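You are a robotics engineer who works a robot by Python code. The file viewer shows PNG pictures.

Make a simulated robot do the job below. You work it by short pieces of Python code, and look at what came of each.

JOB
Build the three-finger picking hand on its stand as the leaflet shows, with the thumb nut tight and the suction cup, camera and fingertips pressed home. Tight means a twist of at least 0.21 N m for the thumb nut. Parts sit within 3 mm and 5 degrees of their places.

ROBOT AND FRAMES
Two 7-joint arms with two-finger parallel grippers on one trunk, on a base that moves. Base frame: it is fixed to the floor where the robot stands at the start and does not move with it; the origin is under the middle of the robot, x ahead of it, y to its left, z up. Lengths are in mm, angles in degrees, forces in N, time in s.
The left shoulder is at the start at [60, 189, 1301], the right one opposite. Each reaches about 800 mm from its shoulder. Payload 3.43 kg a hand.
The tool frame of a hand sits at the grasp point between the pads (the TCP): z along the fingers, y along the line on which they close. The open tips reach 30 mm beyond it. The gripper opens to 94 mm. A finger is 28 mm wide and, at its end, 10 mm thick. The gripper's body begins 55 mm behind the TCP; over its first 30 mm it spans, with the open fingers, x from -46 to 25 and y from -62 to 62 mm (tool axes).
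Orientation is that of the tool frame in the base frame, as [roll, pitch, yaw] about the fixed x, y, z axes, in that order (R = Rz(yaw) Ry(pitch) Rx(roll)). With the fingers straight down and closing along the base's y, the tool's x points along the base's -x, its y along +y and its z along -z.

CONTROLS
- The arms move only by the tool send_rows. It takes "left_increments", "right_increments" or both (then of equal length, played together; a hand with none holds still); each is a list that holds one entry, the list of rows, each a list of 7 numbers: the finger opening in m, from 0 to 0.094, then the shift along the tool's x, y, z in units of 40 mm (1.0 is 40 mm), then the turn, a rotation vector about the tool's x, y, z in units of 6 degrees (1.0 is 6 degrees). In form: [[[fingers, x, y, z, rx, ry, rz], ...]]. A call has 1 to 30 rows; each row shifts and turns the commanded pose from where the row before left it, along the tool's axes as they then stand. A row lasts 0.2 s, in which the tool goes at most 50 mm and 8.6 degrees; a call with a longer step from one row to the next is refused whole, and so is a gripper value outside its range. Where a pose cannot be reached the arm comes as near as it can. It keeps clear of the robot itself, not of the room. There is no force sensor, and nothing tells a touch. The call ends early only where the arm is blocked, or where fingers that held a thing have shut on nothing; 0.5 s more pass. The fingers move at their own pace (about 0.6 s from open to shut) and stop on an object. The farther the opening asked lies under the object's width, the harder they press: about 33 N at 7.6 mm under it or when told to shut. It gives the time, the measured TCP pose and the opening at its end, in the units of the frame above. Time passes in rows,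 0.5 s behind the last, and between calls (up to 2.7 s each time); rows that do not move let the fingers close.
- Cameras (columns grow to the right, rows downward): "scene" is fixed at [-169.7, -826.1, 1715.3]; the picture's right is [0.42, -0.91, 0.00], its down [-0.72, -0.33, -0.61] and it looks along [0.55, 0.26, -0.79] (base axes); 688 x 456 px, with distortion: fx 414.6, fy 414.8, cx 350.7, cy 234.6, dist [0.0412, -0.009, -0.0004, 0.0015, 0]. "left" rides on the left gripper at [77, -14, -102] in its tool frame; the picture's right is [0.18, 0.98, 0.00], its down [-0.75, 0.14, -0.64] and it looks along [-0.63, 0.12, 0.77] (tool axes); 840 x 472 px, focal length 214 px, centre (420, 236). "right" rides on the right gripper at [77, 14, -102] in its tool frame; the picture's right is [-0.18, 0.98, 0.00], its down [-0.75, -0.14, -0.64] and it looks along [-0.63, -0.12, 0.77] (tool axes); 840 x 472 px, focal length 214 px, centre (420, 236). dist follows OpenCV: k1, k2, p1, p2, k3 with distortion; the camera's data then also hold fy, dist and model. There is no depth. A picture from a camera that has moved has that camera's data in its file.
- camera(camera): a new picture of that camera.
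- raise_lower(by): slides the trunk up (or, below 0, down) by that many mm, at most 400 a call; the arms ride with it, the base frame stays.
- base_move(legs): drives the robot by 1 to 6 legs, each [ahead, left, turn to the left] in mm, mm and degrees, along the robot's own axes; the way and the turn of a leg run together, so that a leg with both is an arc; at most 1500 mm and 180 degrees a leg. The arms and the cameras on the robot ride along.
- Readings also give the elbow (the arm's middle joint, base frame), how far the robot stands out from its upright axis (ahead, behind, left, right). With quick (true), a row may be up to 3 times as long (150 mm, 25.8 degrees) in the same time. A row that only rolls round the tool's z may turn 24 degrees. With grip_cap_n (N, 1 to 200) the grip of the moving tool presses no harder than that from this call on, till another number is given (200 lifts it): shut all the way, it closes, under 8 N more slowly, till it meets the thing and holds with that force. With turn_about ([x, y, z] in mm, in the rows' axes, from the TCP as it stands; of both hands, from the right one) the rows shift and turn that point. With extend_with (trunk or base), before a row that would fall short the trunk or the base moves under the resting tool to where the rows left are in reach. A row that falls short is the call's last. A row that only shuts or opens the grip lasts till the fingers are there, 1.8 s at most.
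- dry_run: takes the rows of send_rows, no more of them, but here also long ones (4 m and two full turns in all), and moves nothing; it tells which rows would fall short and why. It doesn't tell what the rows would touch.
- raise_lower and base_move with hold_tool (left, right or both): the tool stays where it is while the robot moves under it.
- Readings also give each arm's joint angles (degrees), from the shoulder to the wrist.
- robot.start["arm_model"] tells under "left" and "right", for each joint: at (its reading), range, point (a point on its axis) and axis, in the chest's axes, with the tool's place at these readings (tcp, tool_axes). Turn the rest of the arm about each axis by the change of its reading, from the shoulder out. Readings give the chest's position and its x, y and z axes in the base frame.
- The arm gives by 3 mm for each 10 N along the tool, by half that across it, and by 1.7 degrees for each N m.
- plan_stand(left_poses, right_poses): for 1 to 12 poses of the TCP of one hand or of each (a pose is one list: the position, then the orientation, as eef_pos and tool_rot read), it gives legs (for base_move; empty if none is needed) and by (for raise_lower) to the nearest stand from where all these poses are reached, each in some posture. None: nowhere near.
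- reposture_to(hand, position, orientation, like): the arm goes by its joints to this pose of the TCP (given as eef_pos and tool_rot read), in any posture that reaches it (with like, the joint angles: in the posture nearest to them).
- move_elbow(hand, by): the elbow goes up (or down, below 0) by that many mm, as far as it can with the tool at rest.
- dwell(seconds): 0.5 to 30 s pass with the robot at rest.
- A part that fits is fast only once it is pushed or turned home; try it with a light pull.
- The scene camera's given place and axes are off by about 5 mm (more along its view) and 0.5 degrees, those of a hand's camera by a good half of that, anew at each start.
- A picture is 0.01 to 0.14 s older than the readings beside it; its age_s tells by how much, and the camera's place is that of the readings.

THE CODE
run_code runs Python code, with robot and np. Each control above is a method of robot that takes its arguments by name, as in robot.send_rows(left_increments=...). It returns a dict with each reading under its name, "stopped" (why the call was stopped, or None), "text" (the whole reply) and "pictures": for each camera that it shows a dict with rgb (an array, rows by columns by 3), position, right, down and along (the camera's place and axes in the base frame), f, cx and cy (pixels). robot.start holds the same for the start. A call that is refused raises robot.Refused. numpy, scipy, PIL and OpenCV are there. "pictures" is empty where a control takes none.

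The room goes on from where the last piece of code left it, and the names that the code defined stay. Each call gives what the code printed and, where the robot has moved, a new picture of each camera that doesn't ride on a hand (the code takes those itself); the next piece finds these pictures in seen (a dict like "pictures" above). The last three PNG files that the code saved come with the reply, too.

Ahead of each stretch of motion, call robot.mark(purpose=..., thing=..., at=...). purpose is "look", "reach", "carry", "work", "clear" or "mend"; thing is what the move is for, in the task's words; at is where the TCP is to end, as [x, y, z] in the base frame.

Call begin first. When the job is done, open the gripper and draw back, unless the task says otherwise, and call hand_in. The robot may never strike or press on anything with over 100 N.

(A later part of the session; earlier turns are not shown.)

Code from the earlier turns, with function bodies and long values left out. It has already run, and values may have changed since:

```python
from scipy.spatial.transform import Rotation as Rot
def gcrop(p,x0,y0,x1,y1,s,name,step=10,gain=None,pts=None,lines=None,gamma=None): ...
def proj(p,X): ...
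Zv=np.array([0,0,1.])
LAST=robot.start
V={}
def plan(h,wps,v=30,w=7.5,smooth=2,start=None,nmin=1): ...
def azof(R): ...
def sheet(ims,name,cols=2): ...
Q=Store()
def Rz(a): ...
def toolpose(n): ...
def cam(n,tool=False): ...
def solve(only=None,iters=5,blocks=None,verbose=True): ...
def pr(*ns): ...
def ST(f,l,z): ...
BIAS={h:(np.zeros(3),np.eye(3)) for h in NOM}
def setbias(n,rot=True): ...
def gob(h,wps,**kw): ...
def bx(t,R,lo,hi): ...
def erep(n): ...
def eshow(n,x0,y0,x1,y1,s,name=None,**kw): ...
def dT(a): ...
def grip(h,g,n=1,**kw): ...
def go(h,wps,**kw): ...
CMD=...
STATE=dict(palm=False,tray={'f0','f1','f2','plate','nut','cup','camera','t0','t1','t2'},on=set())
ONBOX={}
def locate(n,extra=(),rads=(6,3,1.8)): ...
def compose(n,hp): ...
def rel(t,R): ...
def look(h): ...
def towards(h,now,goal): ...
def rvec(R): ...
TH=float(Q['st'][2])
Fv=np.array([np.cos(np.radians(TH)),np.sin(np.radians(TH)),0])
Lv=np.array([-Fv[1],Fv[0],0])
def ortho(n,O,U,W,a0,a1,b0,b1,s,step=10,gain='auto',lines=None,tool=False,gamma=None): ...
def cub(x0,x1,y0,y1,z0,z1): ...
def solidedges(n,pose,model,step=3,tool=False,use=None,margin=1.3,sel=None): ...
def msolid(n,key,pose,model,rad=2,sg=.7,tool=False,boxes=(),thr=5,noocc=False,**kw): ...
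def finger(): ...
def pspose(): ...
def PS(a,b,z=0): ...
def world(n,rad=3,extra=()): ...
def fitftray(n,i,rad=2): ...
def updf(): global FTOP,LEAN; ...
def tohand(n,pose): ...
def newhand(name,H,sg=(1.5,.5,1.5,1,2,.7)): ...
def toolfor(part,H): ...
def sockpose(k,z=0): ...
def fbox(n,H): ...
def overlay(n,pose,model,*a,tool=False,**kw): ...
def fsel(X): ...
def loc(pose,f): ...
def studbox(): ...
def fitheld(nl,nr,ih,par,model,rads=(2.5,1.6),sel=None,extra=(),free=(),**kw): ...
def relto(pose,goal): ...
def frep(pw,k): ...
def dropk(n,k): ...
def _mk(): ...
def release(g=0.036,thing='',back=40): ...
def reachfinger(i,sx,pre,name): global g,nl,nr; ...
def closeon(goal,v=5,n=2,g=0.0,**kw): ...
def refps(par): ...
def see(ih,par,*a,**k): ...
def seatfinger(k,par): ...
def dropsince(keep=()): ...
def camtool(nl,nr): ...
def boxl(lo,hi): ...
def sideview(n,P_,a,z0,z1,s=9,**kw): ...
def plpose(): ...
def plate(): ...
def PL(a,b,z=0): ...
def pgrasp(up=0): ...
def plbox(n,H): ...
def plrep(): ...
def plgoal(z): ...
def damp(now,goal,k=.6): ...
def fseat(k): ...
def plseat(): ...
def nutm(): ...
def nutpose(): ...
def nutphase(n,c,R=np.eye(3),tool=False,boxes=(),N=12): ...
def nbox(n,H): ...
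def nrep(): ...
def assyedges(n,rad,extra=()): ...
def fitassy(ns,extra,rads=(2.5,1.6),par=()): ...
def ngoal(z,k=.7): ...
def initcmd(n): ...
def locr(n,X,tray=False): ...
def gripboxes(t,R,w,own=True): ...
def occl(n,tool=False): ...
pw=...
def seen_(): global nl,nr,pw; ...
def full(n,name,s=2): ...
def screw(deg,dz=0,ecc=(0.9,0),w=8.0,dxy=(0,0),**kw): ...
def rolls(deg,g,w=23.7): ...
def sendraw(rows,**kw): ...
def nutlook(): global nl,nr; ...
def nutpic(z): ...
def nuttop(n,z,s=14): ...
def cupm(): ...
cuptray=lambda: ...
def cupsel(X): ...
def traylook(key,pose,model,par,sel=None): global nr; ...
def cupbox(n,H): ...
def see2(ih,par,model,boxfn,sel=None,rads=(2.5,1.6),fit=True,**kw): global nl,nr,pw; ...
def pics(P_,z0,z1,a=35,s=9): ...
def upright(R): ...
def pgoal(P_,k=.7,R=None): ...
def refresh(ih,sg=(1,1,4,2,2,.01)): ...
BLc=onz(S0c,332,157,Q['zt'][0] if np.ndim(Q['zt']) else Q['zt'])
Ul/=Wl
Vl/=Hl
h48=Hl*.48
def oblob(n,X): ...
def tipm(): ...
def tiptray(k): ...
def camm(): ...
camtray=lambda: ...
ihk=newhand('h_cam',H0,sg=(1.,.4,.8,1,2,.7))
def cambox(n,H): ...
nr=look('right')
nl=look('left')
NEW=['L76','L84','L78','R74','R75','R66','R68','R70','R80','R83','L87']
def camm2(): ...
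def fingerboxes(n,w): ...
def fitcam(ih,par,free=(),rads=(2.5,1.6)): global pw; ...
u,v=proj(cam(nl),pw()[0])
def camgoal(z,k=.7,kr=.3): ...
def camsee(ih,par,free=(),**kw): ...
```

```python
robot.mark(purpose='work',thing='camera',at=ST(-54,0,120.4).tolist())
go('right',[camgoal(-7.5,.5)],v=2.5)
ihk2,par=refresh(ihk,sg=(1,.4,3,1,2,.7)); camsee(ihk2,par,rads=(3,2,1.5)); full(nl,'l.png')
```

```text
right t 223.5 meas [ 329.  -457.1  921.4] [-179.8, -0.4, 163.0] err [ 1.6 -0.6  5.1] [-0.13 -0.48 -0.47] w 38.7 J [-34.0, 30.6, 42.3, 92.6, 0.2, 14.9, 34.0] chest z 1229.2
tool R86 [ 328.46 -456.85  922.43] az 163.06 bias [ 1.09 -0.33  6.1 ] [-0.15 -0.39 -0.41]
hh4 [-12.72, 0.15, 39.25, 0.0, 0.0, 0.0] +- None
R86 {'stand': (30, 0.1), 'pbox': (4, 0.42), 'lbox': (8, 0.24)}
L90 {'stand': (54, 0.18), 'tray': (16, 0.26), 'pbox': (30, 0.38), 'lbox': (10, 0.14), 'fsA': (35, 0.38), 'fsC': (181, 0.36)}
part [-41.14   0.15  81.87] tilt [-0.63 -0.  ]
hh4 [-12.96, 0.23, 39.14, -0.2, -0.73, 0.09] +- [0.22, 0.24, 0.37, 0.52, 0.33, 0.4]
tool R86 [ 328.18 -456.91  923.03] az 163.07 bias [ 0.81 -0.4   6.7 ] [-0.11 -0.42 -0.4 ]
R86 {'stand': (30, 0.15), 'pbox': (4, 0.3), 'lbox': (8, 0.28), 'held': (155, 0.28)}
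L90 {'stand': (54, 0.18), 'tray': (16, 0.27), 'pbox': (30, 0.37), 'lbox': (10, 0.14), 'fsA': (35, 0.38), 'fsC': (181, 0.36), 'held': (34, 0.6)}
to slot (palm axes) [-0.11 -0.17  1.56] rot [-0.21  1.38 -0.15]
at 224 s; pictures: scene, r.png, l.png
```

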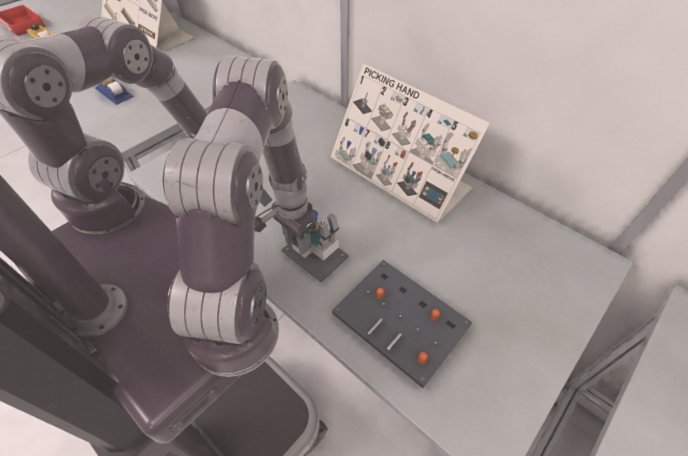

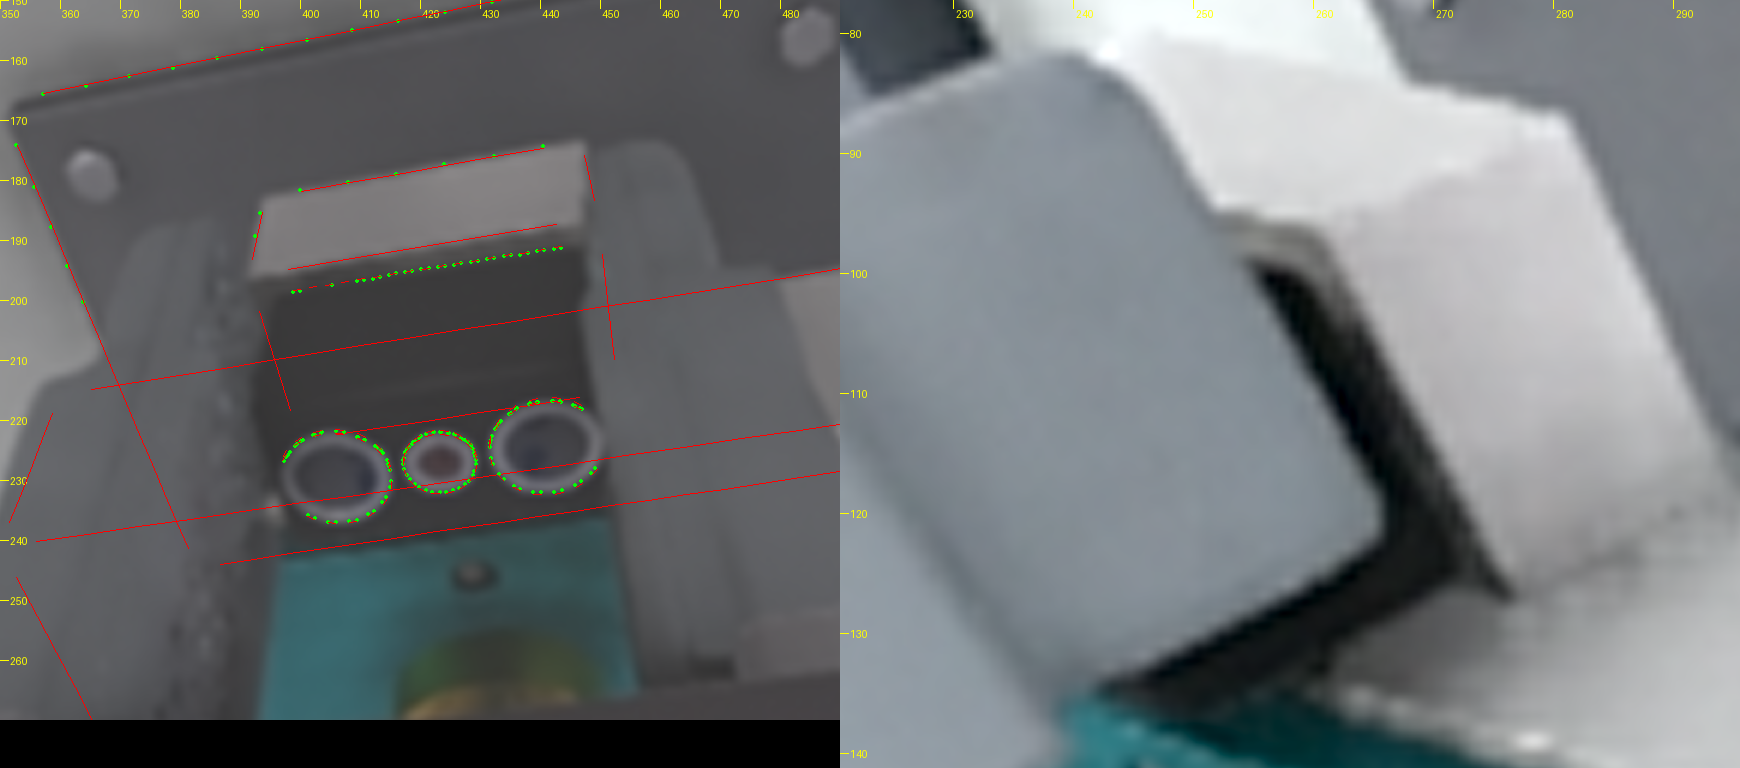

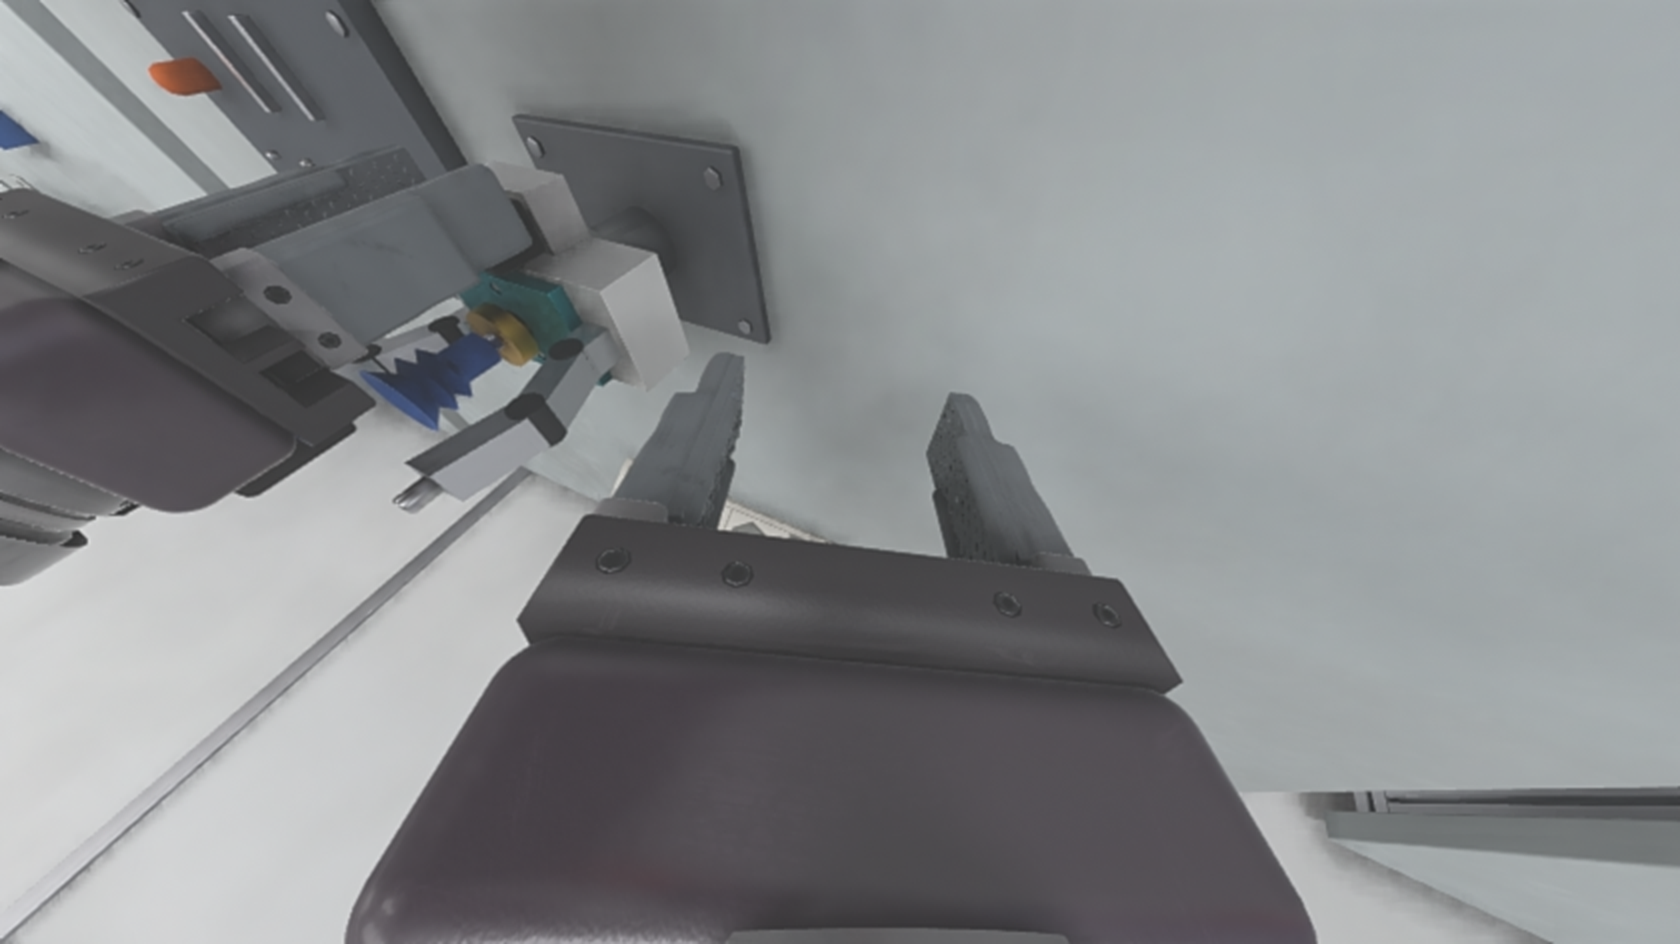

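```python
ims=[]
def slotl(z): return [PS(41+a*5,b*10,-14-z) for a,b in ((1,1),(1,-1),(-1,-1),(-1,1),(1,1))]
for n in ['R74','R49','R60','R13','L7','L4','R59','R77']:
    if n[0]=='L': continue
    u,v=proj(cam(n),PS(41,0,-18)); ims.append(gcrop(cam(n),u-22,v-16,u+22,v+16,13,None,gain='auto',gamma=.7,lines=[slotl(0)],pts=[PS(36,0,-14-z) for z in (8,12)]))
sheet(ims,'c.png',3)
a=ortho('R32',BLc,Ul,Vl,262,302,h48-100,h48-62,20,step=5)
b=ortho('L18',BLc,Ul,Vl,100,145,h48-118,h48-58,13,step=5)
sheet([a,b],'leaf1.png',2)
```

```text
at 224 s; pictures: c.png, leaf1.png
```

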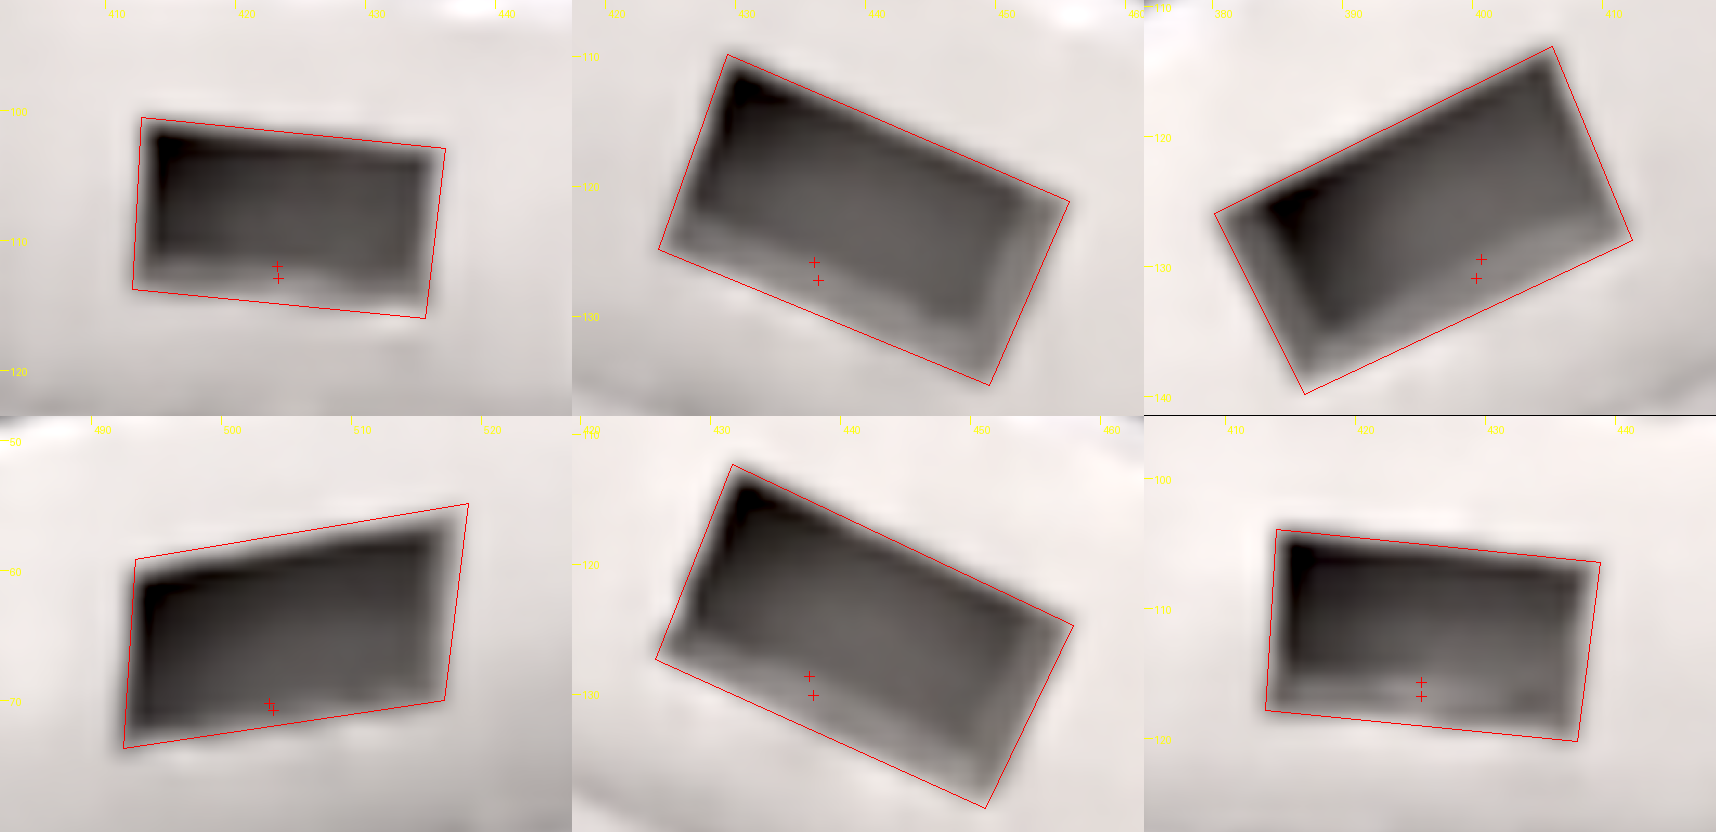

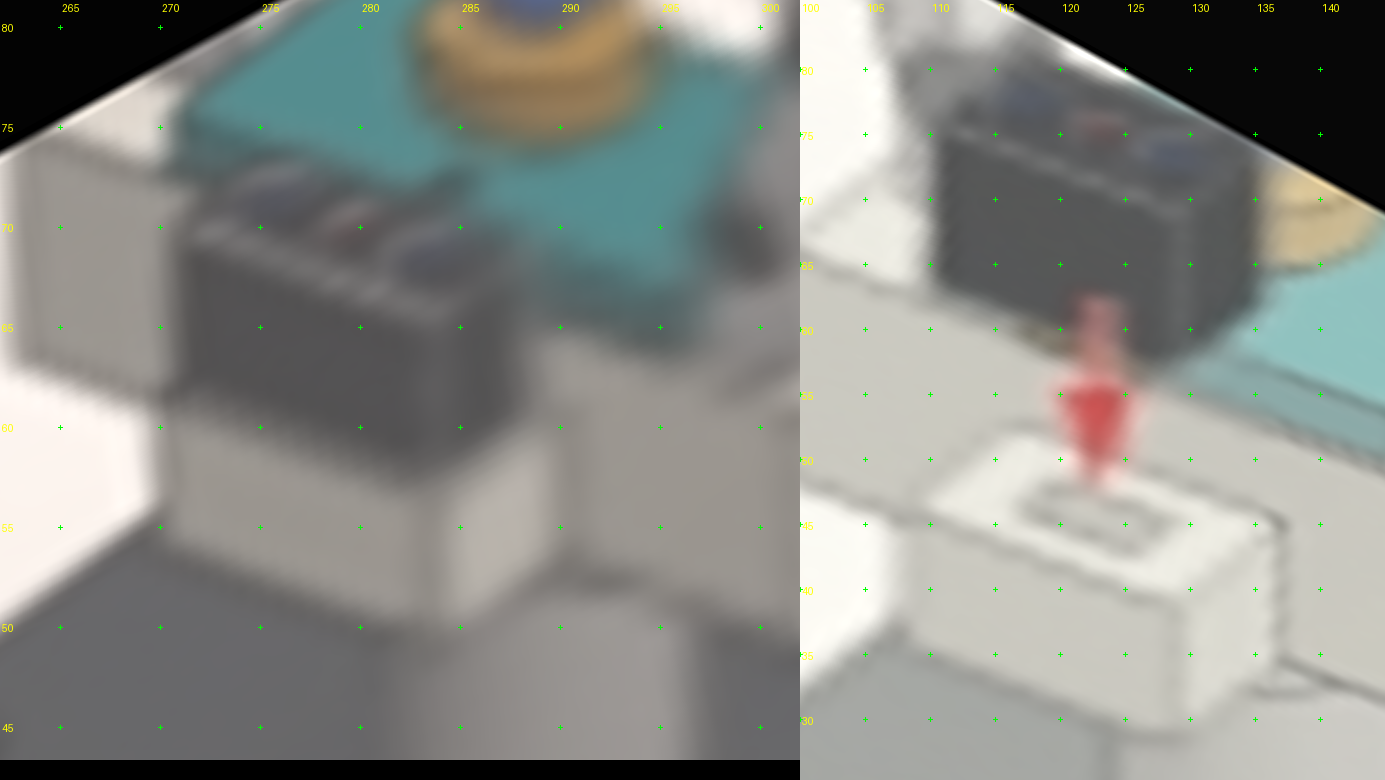

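```python
robot.mark(purpose='work',thing='camera',at=ST(-54,0,120.4).tolist())
p,R=CMD['right']; go('right',[(p-Zv*5,None)],v=2.5)
ihk2,par=refresh(ihk,sg=(1,.4,3,1,2,.7)); camsee(ihk2,par,rads=(3,2,1.5))
```

```text
right t 224.4 meas [ 328.5 -457.1  921.2] [-179.8, 0.0, 163.1] err [ 1.1 -0.6  9.9] [-0.24 -0.86 -0.37] w 39.1 J [-34.0, 30.8, 42.3, 92.5, -0.5, 14.6, 34.9] chest z 1231.3
tool R87 [ 328.44 -456.73  921.54] az 162.99 bias [ 1.06 -0.21 10.21] [-0.28 -0.73 -0.48]
hh5 [-12.72, 0.15, 39.25, 0.0, 0.0, 0.0] +- None
R87 {'stand': (30, 0.09), 'pbox': (4, 0.48), 'lbox': (14, 0.22)}
L91 {'stand': (55, 0.17), 'tray': (15, 0.4), 'pbox': (34, 0.45), 'lbox': (8, 0.19), 'fsA': (34, 0.43), 'fsC': (183, 0.39)}
part [-40.95   0.22  81.06] tilt [-0.99  0.04]
hh5 [-10.12, 0.17, 39.36, -0.27, 6.47, 0.05] +- [0.21, 0.23, 0.36, 0.51, 0.36, 0.43]
tool R87 [ 329.09 -456.6   920.72] az 162.95 bias [ 1.72 -0.08  9.39] [-0.33 -0.6  -0.52]
R87 {'stand': (30, 0.23), 'pbox': (4, 0.55), 'lbox': (14, 0.26), 'held': (160, 0.42)}
L91 {'stand': (55, 0.17), 'tray': (15, 0.39), 'pbox': (34, 0.46), 'lbox': (8, 0.19), 'fsA': (34, 0.44), 'fsC': (183, 0.39), 'held': (22, 0.6)}
to slot (palm axes) [ 1.79 -0.56 -0.9 ] rot [-0.18 -5.58 -0.27]
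at 224 s; pictures: scene, r.png
```

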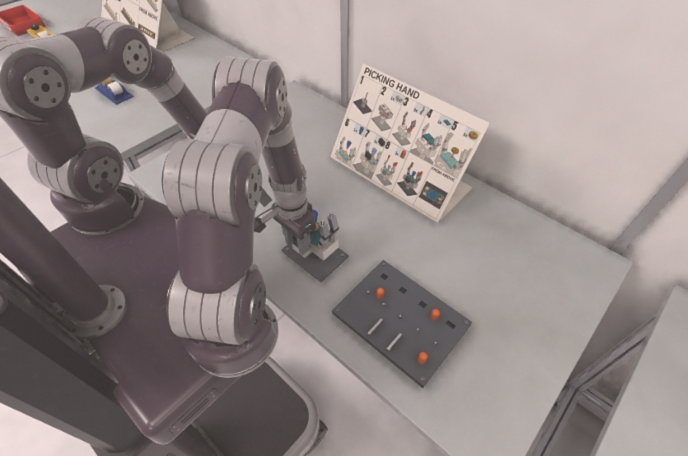

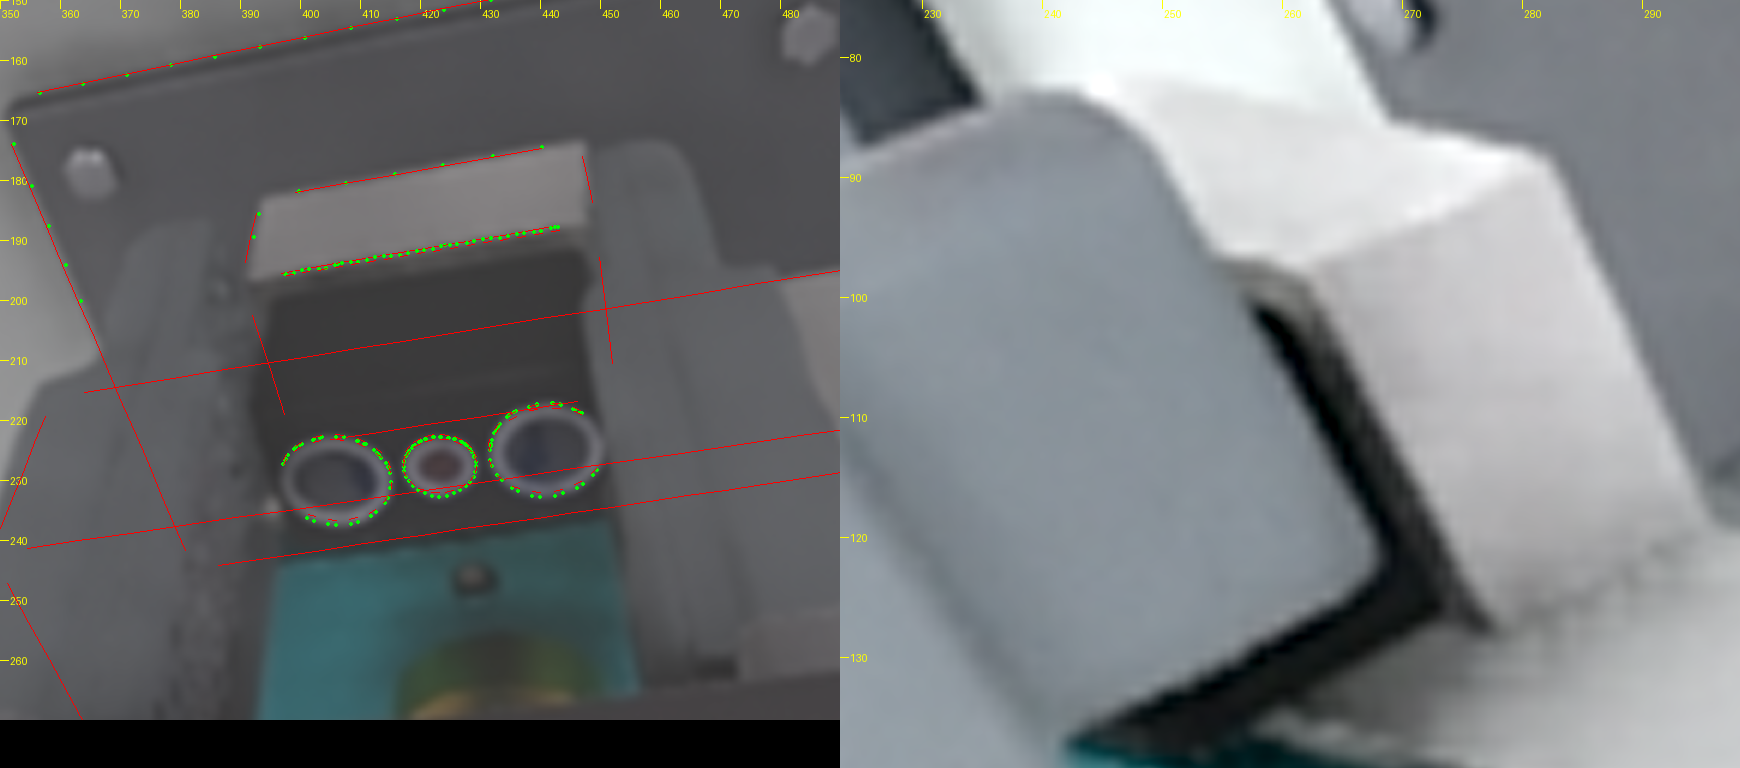

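```python
dropk(nr,'held'); dropk(nl,'held')
robot.mark(purpose='work',thing='camera',at=ST(-54,0,121).tolist())
p,R=CMD['right']; go('right',[(p+Zv*14.8,None)],v=4)
see2(ihk,'h_cam',camm2,cambox,fit=False)
def endview(n): return ortho(n,PS(41,-20,-14),pspose()[1][:,0],Zv,-18,18,-8,14,22,step=2,gamma=.6)
sheet([endview(n) for n in ('L89','L90','L91',nl)],'c.png',2)
```

```text
right t 225.7 meas [ 328.6 -457.2  921.2] [-179.7, -0.3, 163.1] err [ 1.2 -0.7 -4.9] [-0.25 -0.54 -0.37] w 38.7 J [-34.0, 30.2, 42.6, 93.2, 0.1, 14.3, 34.3] chest z 1229.5
tool R88 [ 328.45 -456.82  921.54] az 163.0 bias [ 1.07 -0.3  -4.59] [-0.17 -0.56 -0.47]
h_cam [-12.72, 0.15, 39.25, -0.02, -1.06, -0.3] +- [0.06, 0.14, 0.06, 0.29, 0.12, 0.22]
R88 {'stand': (30, 0.1), 'pbox': (3, 0.59), 'lbox': (14, 0.24)}
L92 {'stand': (54, 0.17), 'tray': (16, 0.24), 'pbox': (33, 0.39), 'lbox': (13, 0.27), 'fsA': (36, 0.37), 'fsC': (180, 0.34)}
part [-41.05   0.18  81.01] tilt [-0.79 -0.02]
at 226 s; pictures: scene, c.png
```

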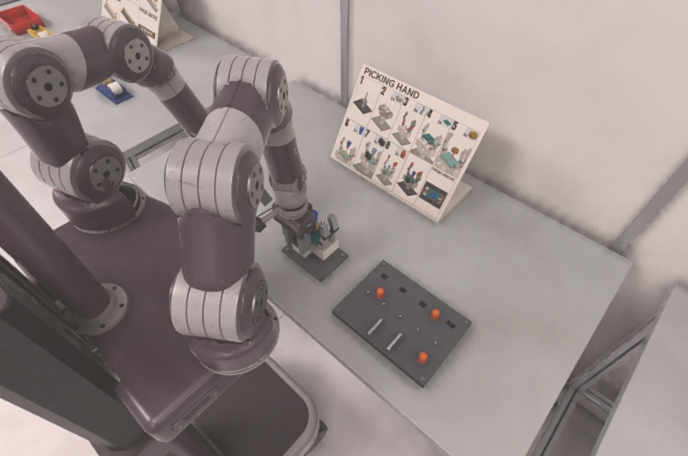

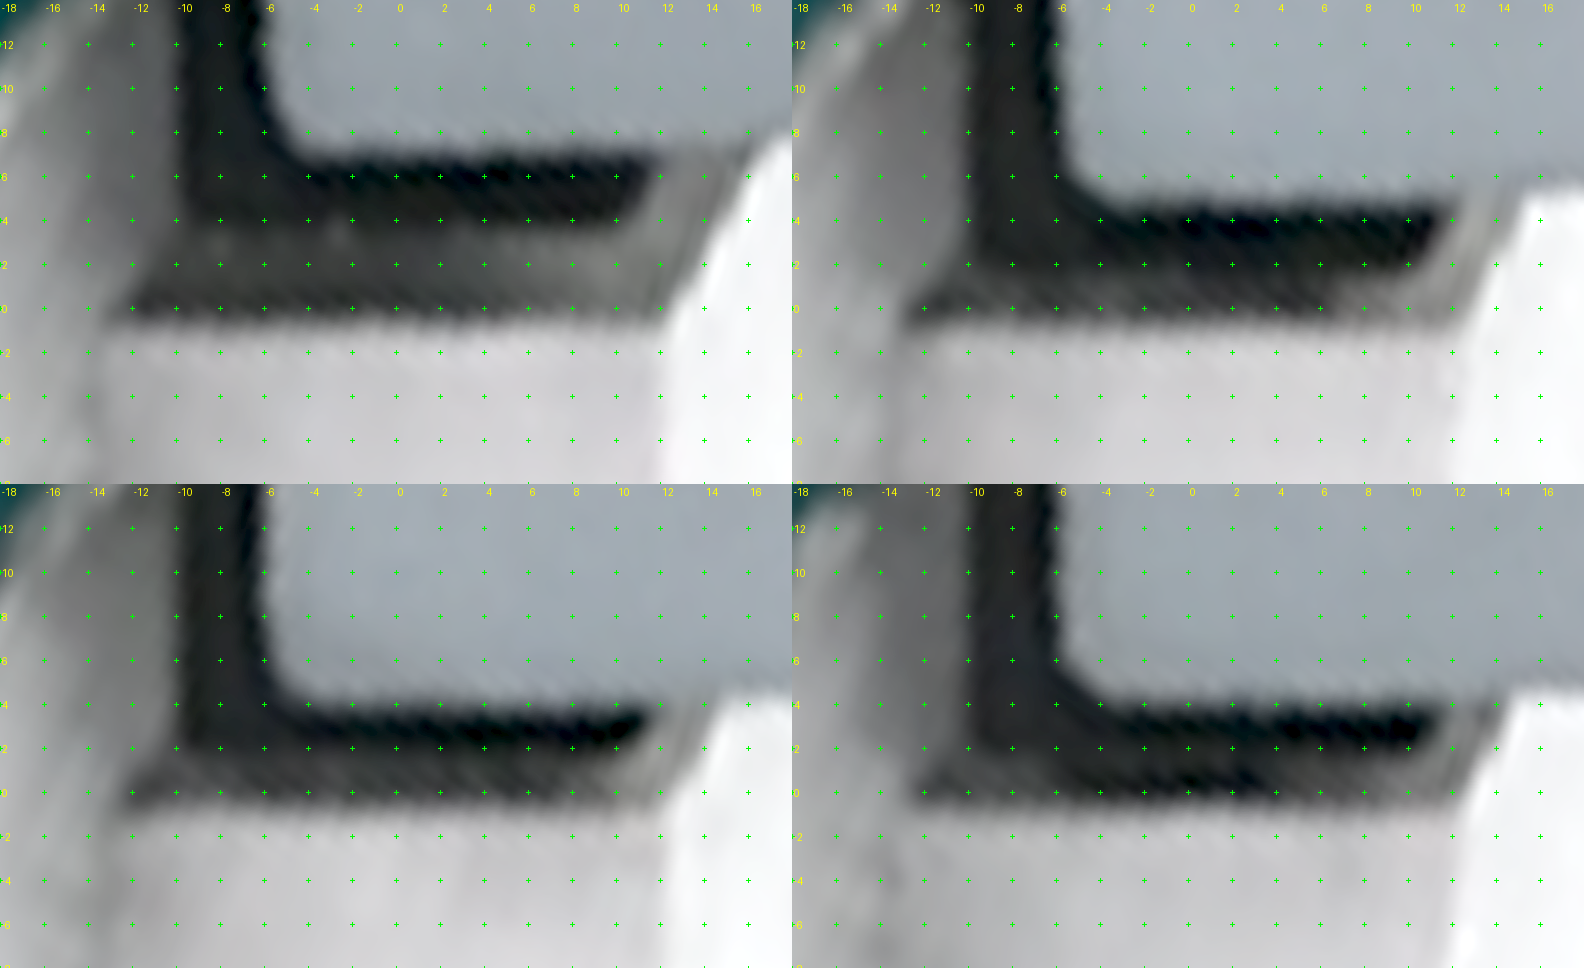

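```python
ONBOX['camera']=[([-53,-21,81],[-29.5,21,110])]
(STATE['on'].append if isinstance(STATE['on'],list) else STATE['on'].add)('camera')
p,R=CMD['right']; b=np.array([.8,-.4,-2.5]); X=tiptray('t0')()[0]
wps=[(p+Zv*30-Fv*1,R,14),(ST(-62,-12,178)-b,dT(180),25),(ST(-55,-110,170)-b,dT(185),36),(X+Zv*110+Lv*8-Fv*5-b,dT(190),34),(X+Zv*70-b,dT(190),20)]
robot.mark(purpose='clear',thing='camera',at=ST(-62,-12,178).tolist())
sendraw([[.046,0,0,0,0,0,0]])
P_=plan('right',wps,30,8.4,2); g=[.046 if rel(q,W)[0][1]>-30 else .030 for q,W in P_]
robot.mark(purpose='reach',thing='fingertip',at=(X+Zv*41).tolist())
go('right',wps,g=g,w=8.4)
traylook('t0',tiptray('t0'),tipm,['t0p'])
nl=look('left'); V[nl]['mate']=nr; locate(nl); erep(nl); LK=nl
eshow(nr,300,80,540,280,5,'r.png'); sheet([sideview(nl,ST(0,0,0),75,50,210,s=7),endview(nl)],'sv.png')
```

```text
right t 226.5 meas [ 330.  -456.5  923.6] [-179.7, -1.1, 163.1] err [ 2.6  0.  -2.5] [-0.02  0.22 -0.37] w 45.8 J [-33.7, 30.4, 42.1, 92.8, 1.6, 15.6, 32.5] chest z 1229.9
right t 230.0 meas [ 329.9 -683.5  885.9] [179.8, 0.0, 173.8] err [ 1.8 -1.  -2.8] [ 0.2  -0.02 -0.33] w 29.9 J [4.2, 37.1, 43.3, 87.8, 0.4, 11.7, -15.0] chest z 1230.5
t0p [8.67, 72.9] +- [0.03, 0.03]
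tool R89 [ 329.35 -683.05  885.74] az 173.81 bias [ 1.21 -0.54 -2.96] [ 0.04 -0.02 -0.32]
R89 {'stand': (53, 0.2), 'tray': (30, 0.1), 'pbox': (26, 0.51), 'lbox': (3, 0.06), 't0': (108, 0.36)}
in hand [ 0.44  0.04 69.54] axis [-0.01  0.05]
L93 {'stand': (54, 0.18), 'tray': (19, 0.22), 'pbox': (32, 0.32), 'lbox': (19, 0.3)}
at 230 s; pictures: scene, r.png, sv.png
```

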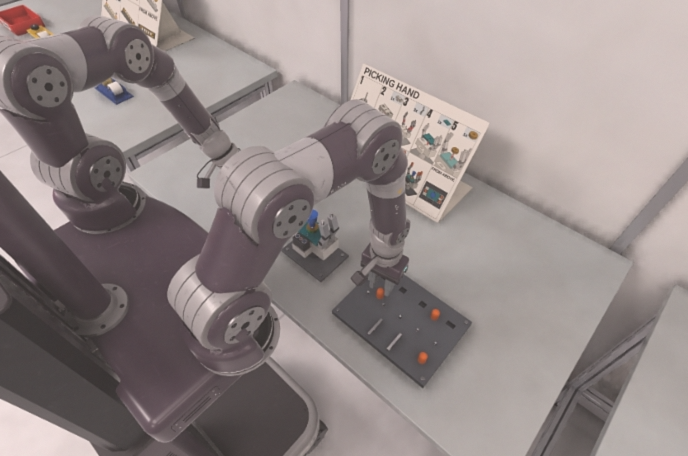

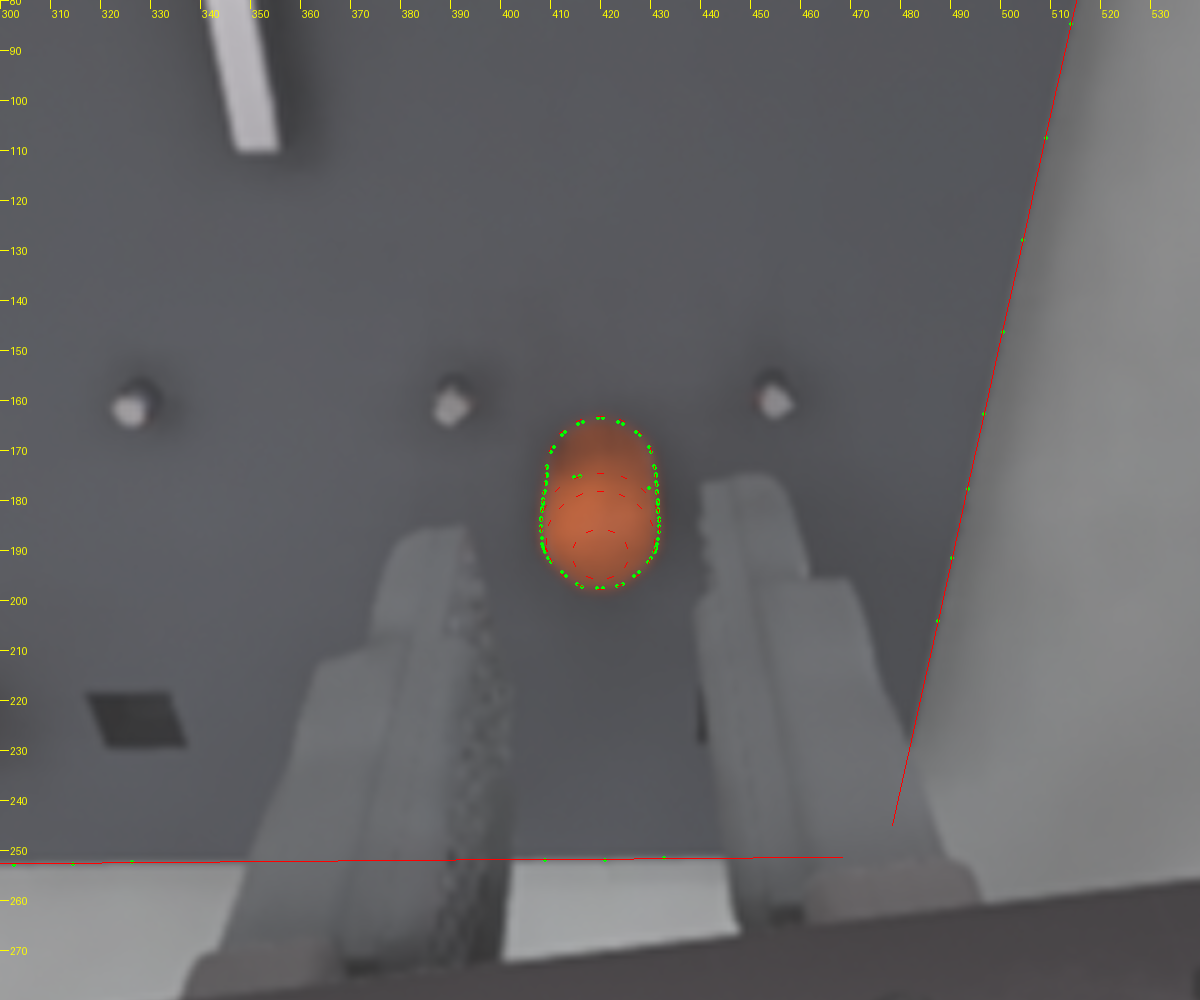

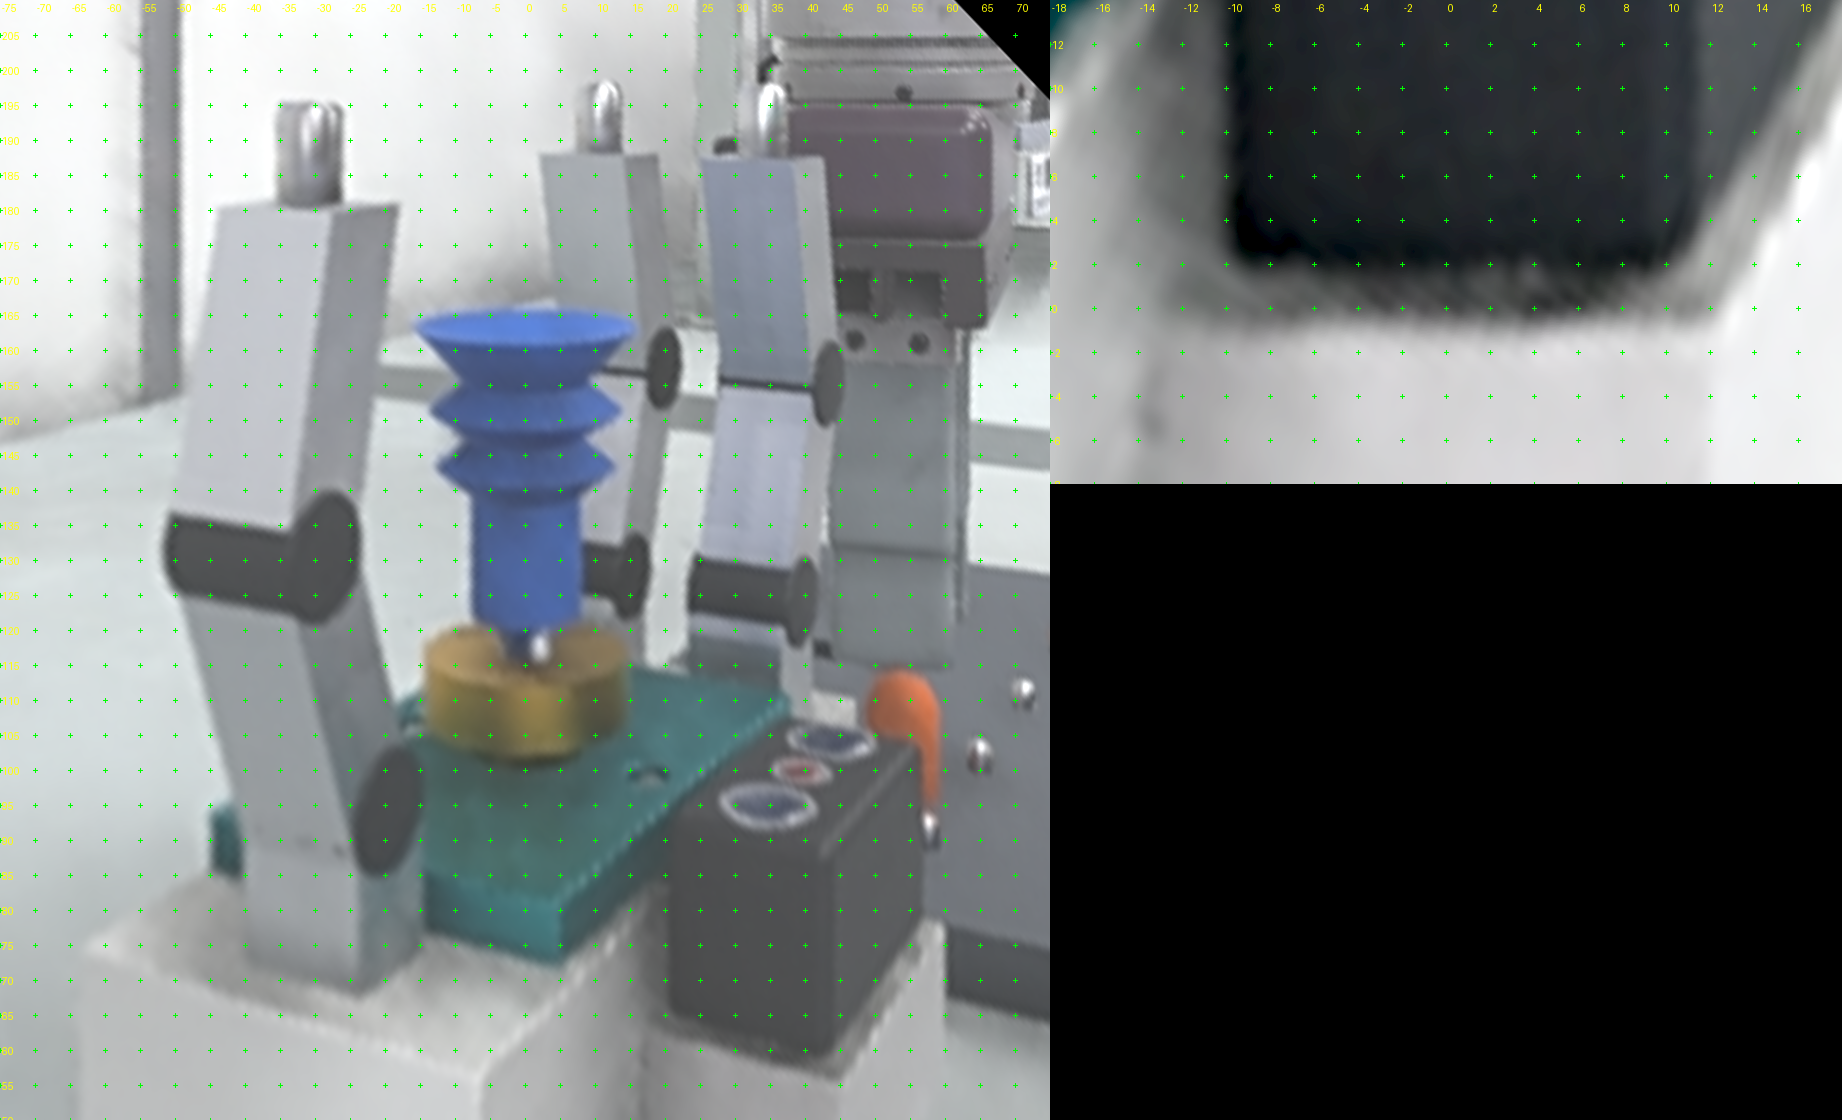

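```python
def tipbox(n,H):
    T,W=toolpose(n); return [bx(T+W@H[0],W@H[1],[-10.5,-10.5,-1],[10.5,10.5,31])]
def peg(k,z): return loc(fseat(k),lambda:(Q['fd'][0],0,90+z))()
def picktip(k):
    X=tiptray(k)()[0]; G=(X+Zv*41,dT(190)); now=toolpose(nr)
    robot.mark(purpose='reach',thing='fingertip',at=G[0].tolist())
    go('right',[towards('right',now,damp(now,G,.7))],v=10,g=.026)
    traylook(k,tiptray(k),tipm,[k+'p']); H=tohand(nr,tiptray(k)())
    grip('right',0.,1); STATE['tray'].remove(k)
    return newhand('h_'+k,(H[0]*[1,0,1],H[1]),sg=(1.,.5,.8,2,2,.01))
iht=picktip('t0')
def carrytip(ih,k,via):
    BIAS['right']=(np.array([.9,-.6,-2.2]),Rz(-.3))
    T_,W_=toolfor((peg(k,12+7),dT(190)@ih()[1]),ih())
    robot.mark(purpose='carry',thing='fingertip',at=(T_-Zv*19).tolist())
    p,R=CMD['right']; b=BIAS['right'][0]
    gob('right',[(p+b+Zv*25,None,14)]+via+[(T_+Zv*22-Lv*6,W_,30),(T_,W_,14)])
if 15<LAST['right_gripper_width']<20:
    carrytip(iht,'A',[(ST(12,-135,235),None,38)])
    see2(iht,'h_t0',tipm,tipbox,fit=False)
    u,v=proj(cam(nl),pw()[0])
    sheet([overlay(nr,pw,tipm,350,130,490,260,6),overlay(nl,pw,tipm,u-50,v-42,u+50,v+42,9)],'r.png'); full(nl,'l.png'); full(nr,'r2.png')
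```

```text
right t 231.2 meas [ 329.3 -683.6  857.6] [179.9, -0.1, 174.2] err [ 1.5 -1.2 -2.6] [ 0.14  0.08 -0.15] w 25.5 J [4.2, 42.3, 43.8, 84.2, 0.4, 9.9, -15.5] chest z 1230.5
t0p [8.67, 72.9] +- [0.03, 0.03]
tool R90 [ 328.81 -683.26  857.73] az 174.26 bias [ 0.97 -0.85 -2.44] [ 0.12  0.14 -0.09]
R90 {'stand': (50, 0.28), 'tray': (24, 0.07), 'pbox': (18, 0.44), 't0': (70, 0.38)}
in hand [-0.2   0.31 41.52] axis [0.16 0.07]
right t 231.8 meas [ 330.1 -682.6  856.4] [179.9, -0.1, 174.4] err [ 2.3 -0.2 -3.8] [0.14 0.08 0.05] w 16.9 J [4.1, 42.4, 43.7, 84.0, 0.2, 9.9, -15.2] chest z 1230.5
right t 234.7 meas [ 378.7 -525.  1045.5] [179.9, -0.2, 174.4] err [ 0.8  1.1 -3.4] [ 0.12  0.19 -0.03] w 16.9 J [-21.6, 18.4, 32.1, 94.9, 0.2, 34.7, 10.6] chest z 1229.3
tool R91 [ 378.77 -526.04 1045.52] az 174.31 bias [ 0.83  0.11 -3.39] [ 0.12  0.13 -0.12]
h_t0 [-0.2, 0.0, 41.52, 0.0, 0.0, 0.0] +- None
R91 {'stand': (21, 0.16), 'pbox': (30, 0.41), 'lbox': (15, 0.51), 'fsA': (38, 0.31), 'fsB': (177, 0.46), 'fsC': (189, 0.38)}
L94 {'stand': (54, 0.18), 'tray': (20, 0.2), 'pbox': (33, 0.32), 'lbox': (18, 0.33), 'fsA': (99, 0.38), 'fsB': (192, 0.44), 'fsC': (181, 0.36)}
part [ 13.87 -52.29 202.79] tilt [-0.01 -0.04]
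at 235 s; pictures: scene, r.png, l.png, r2.png
```

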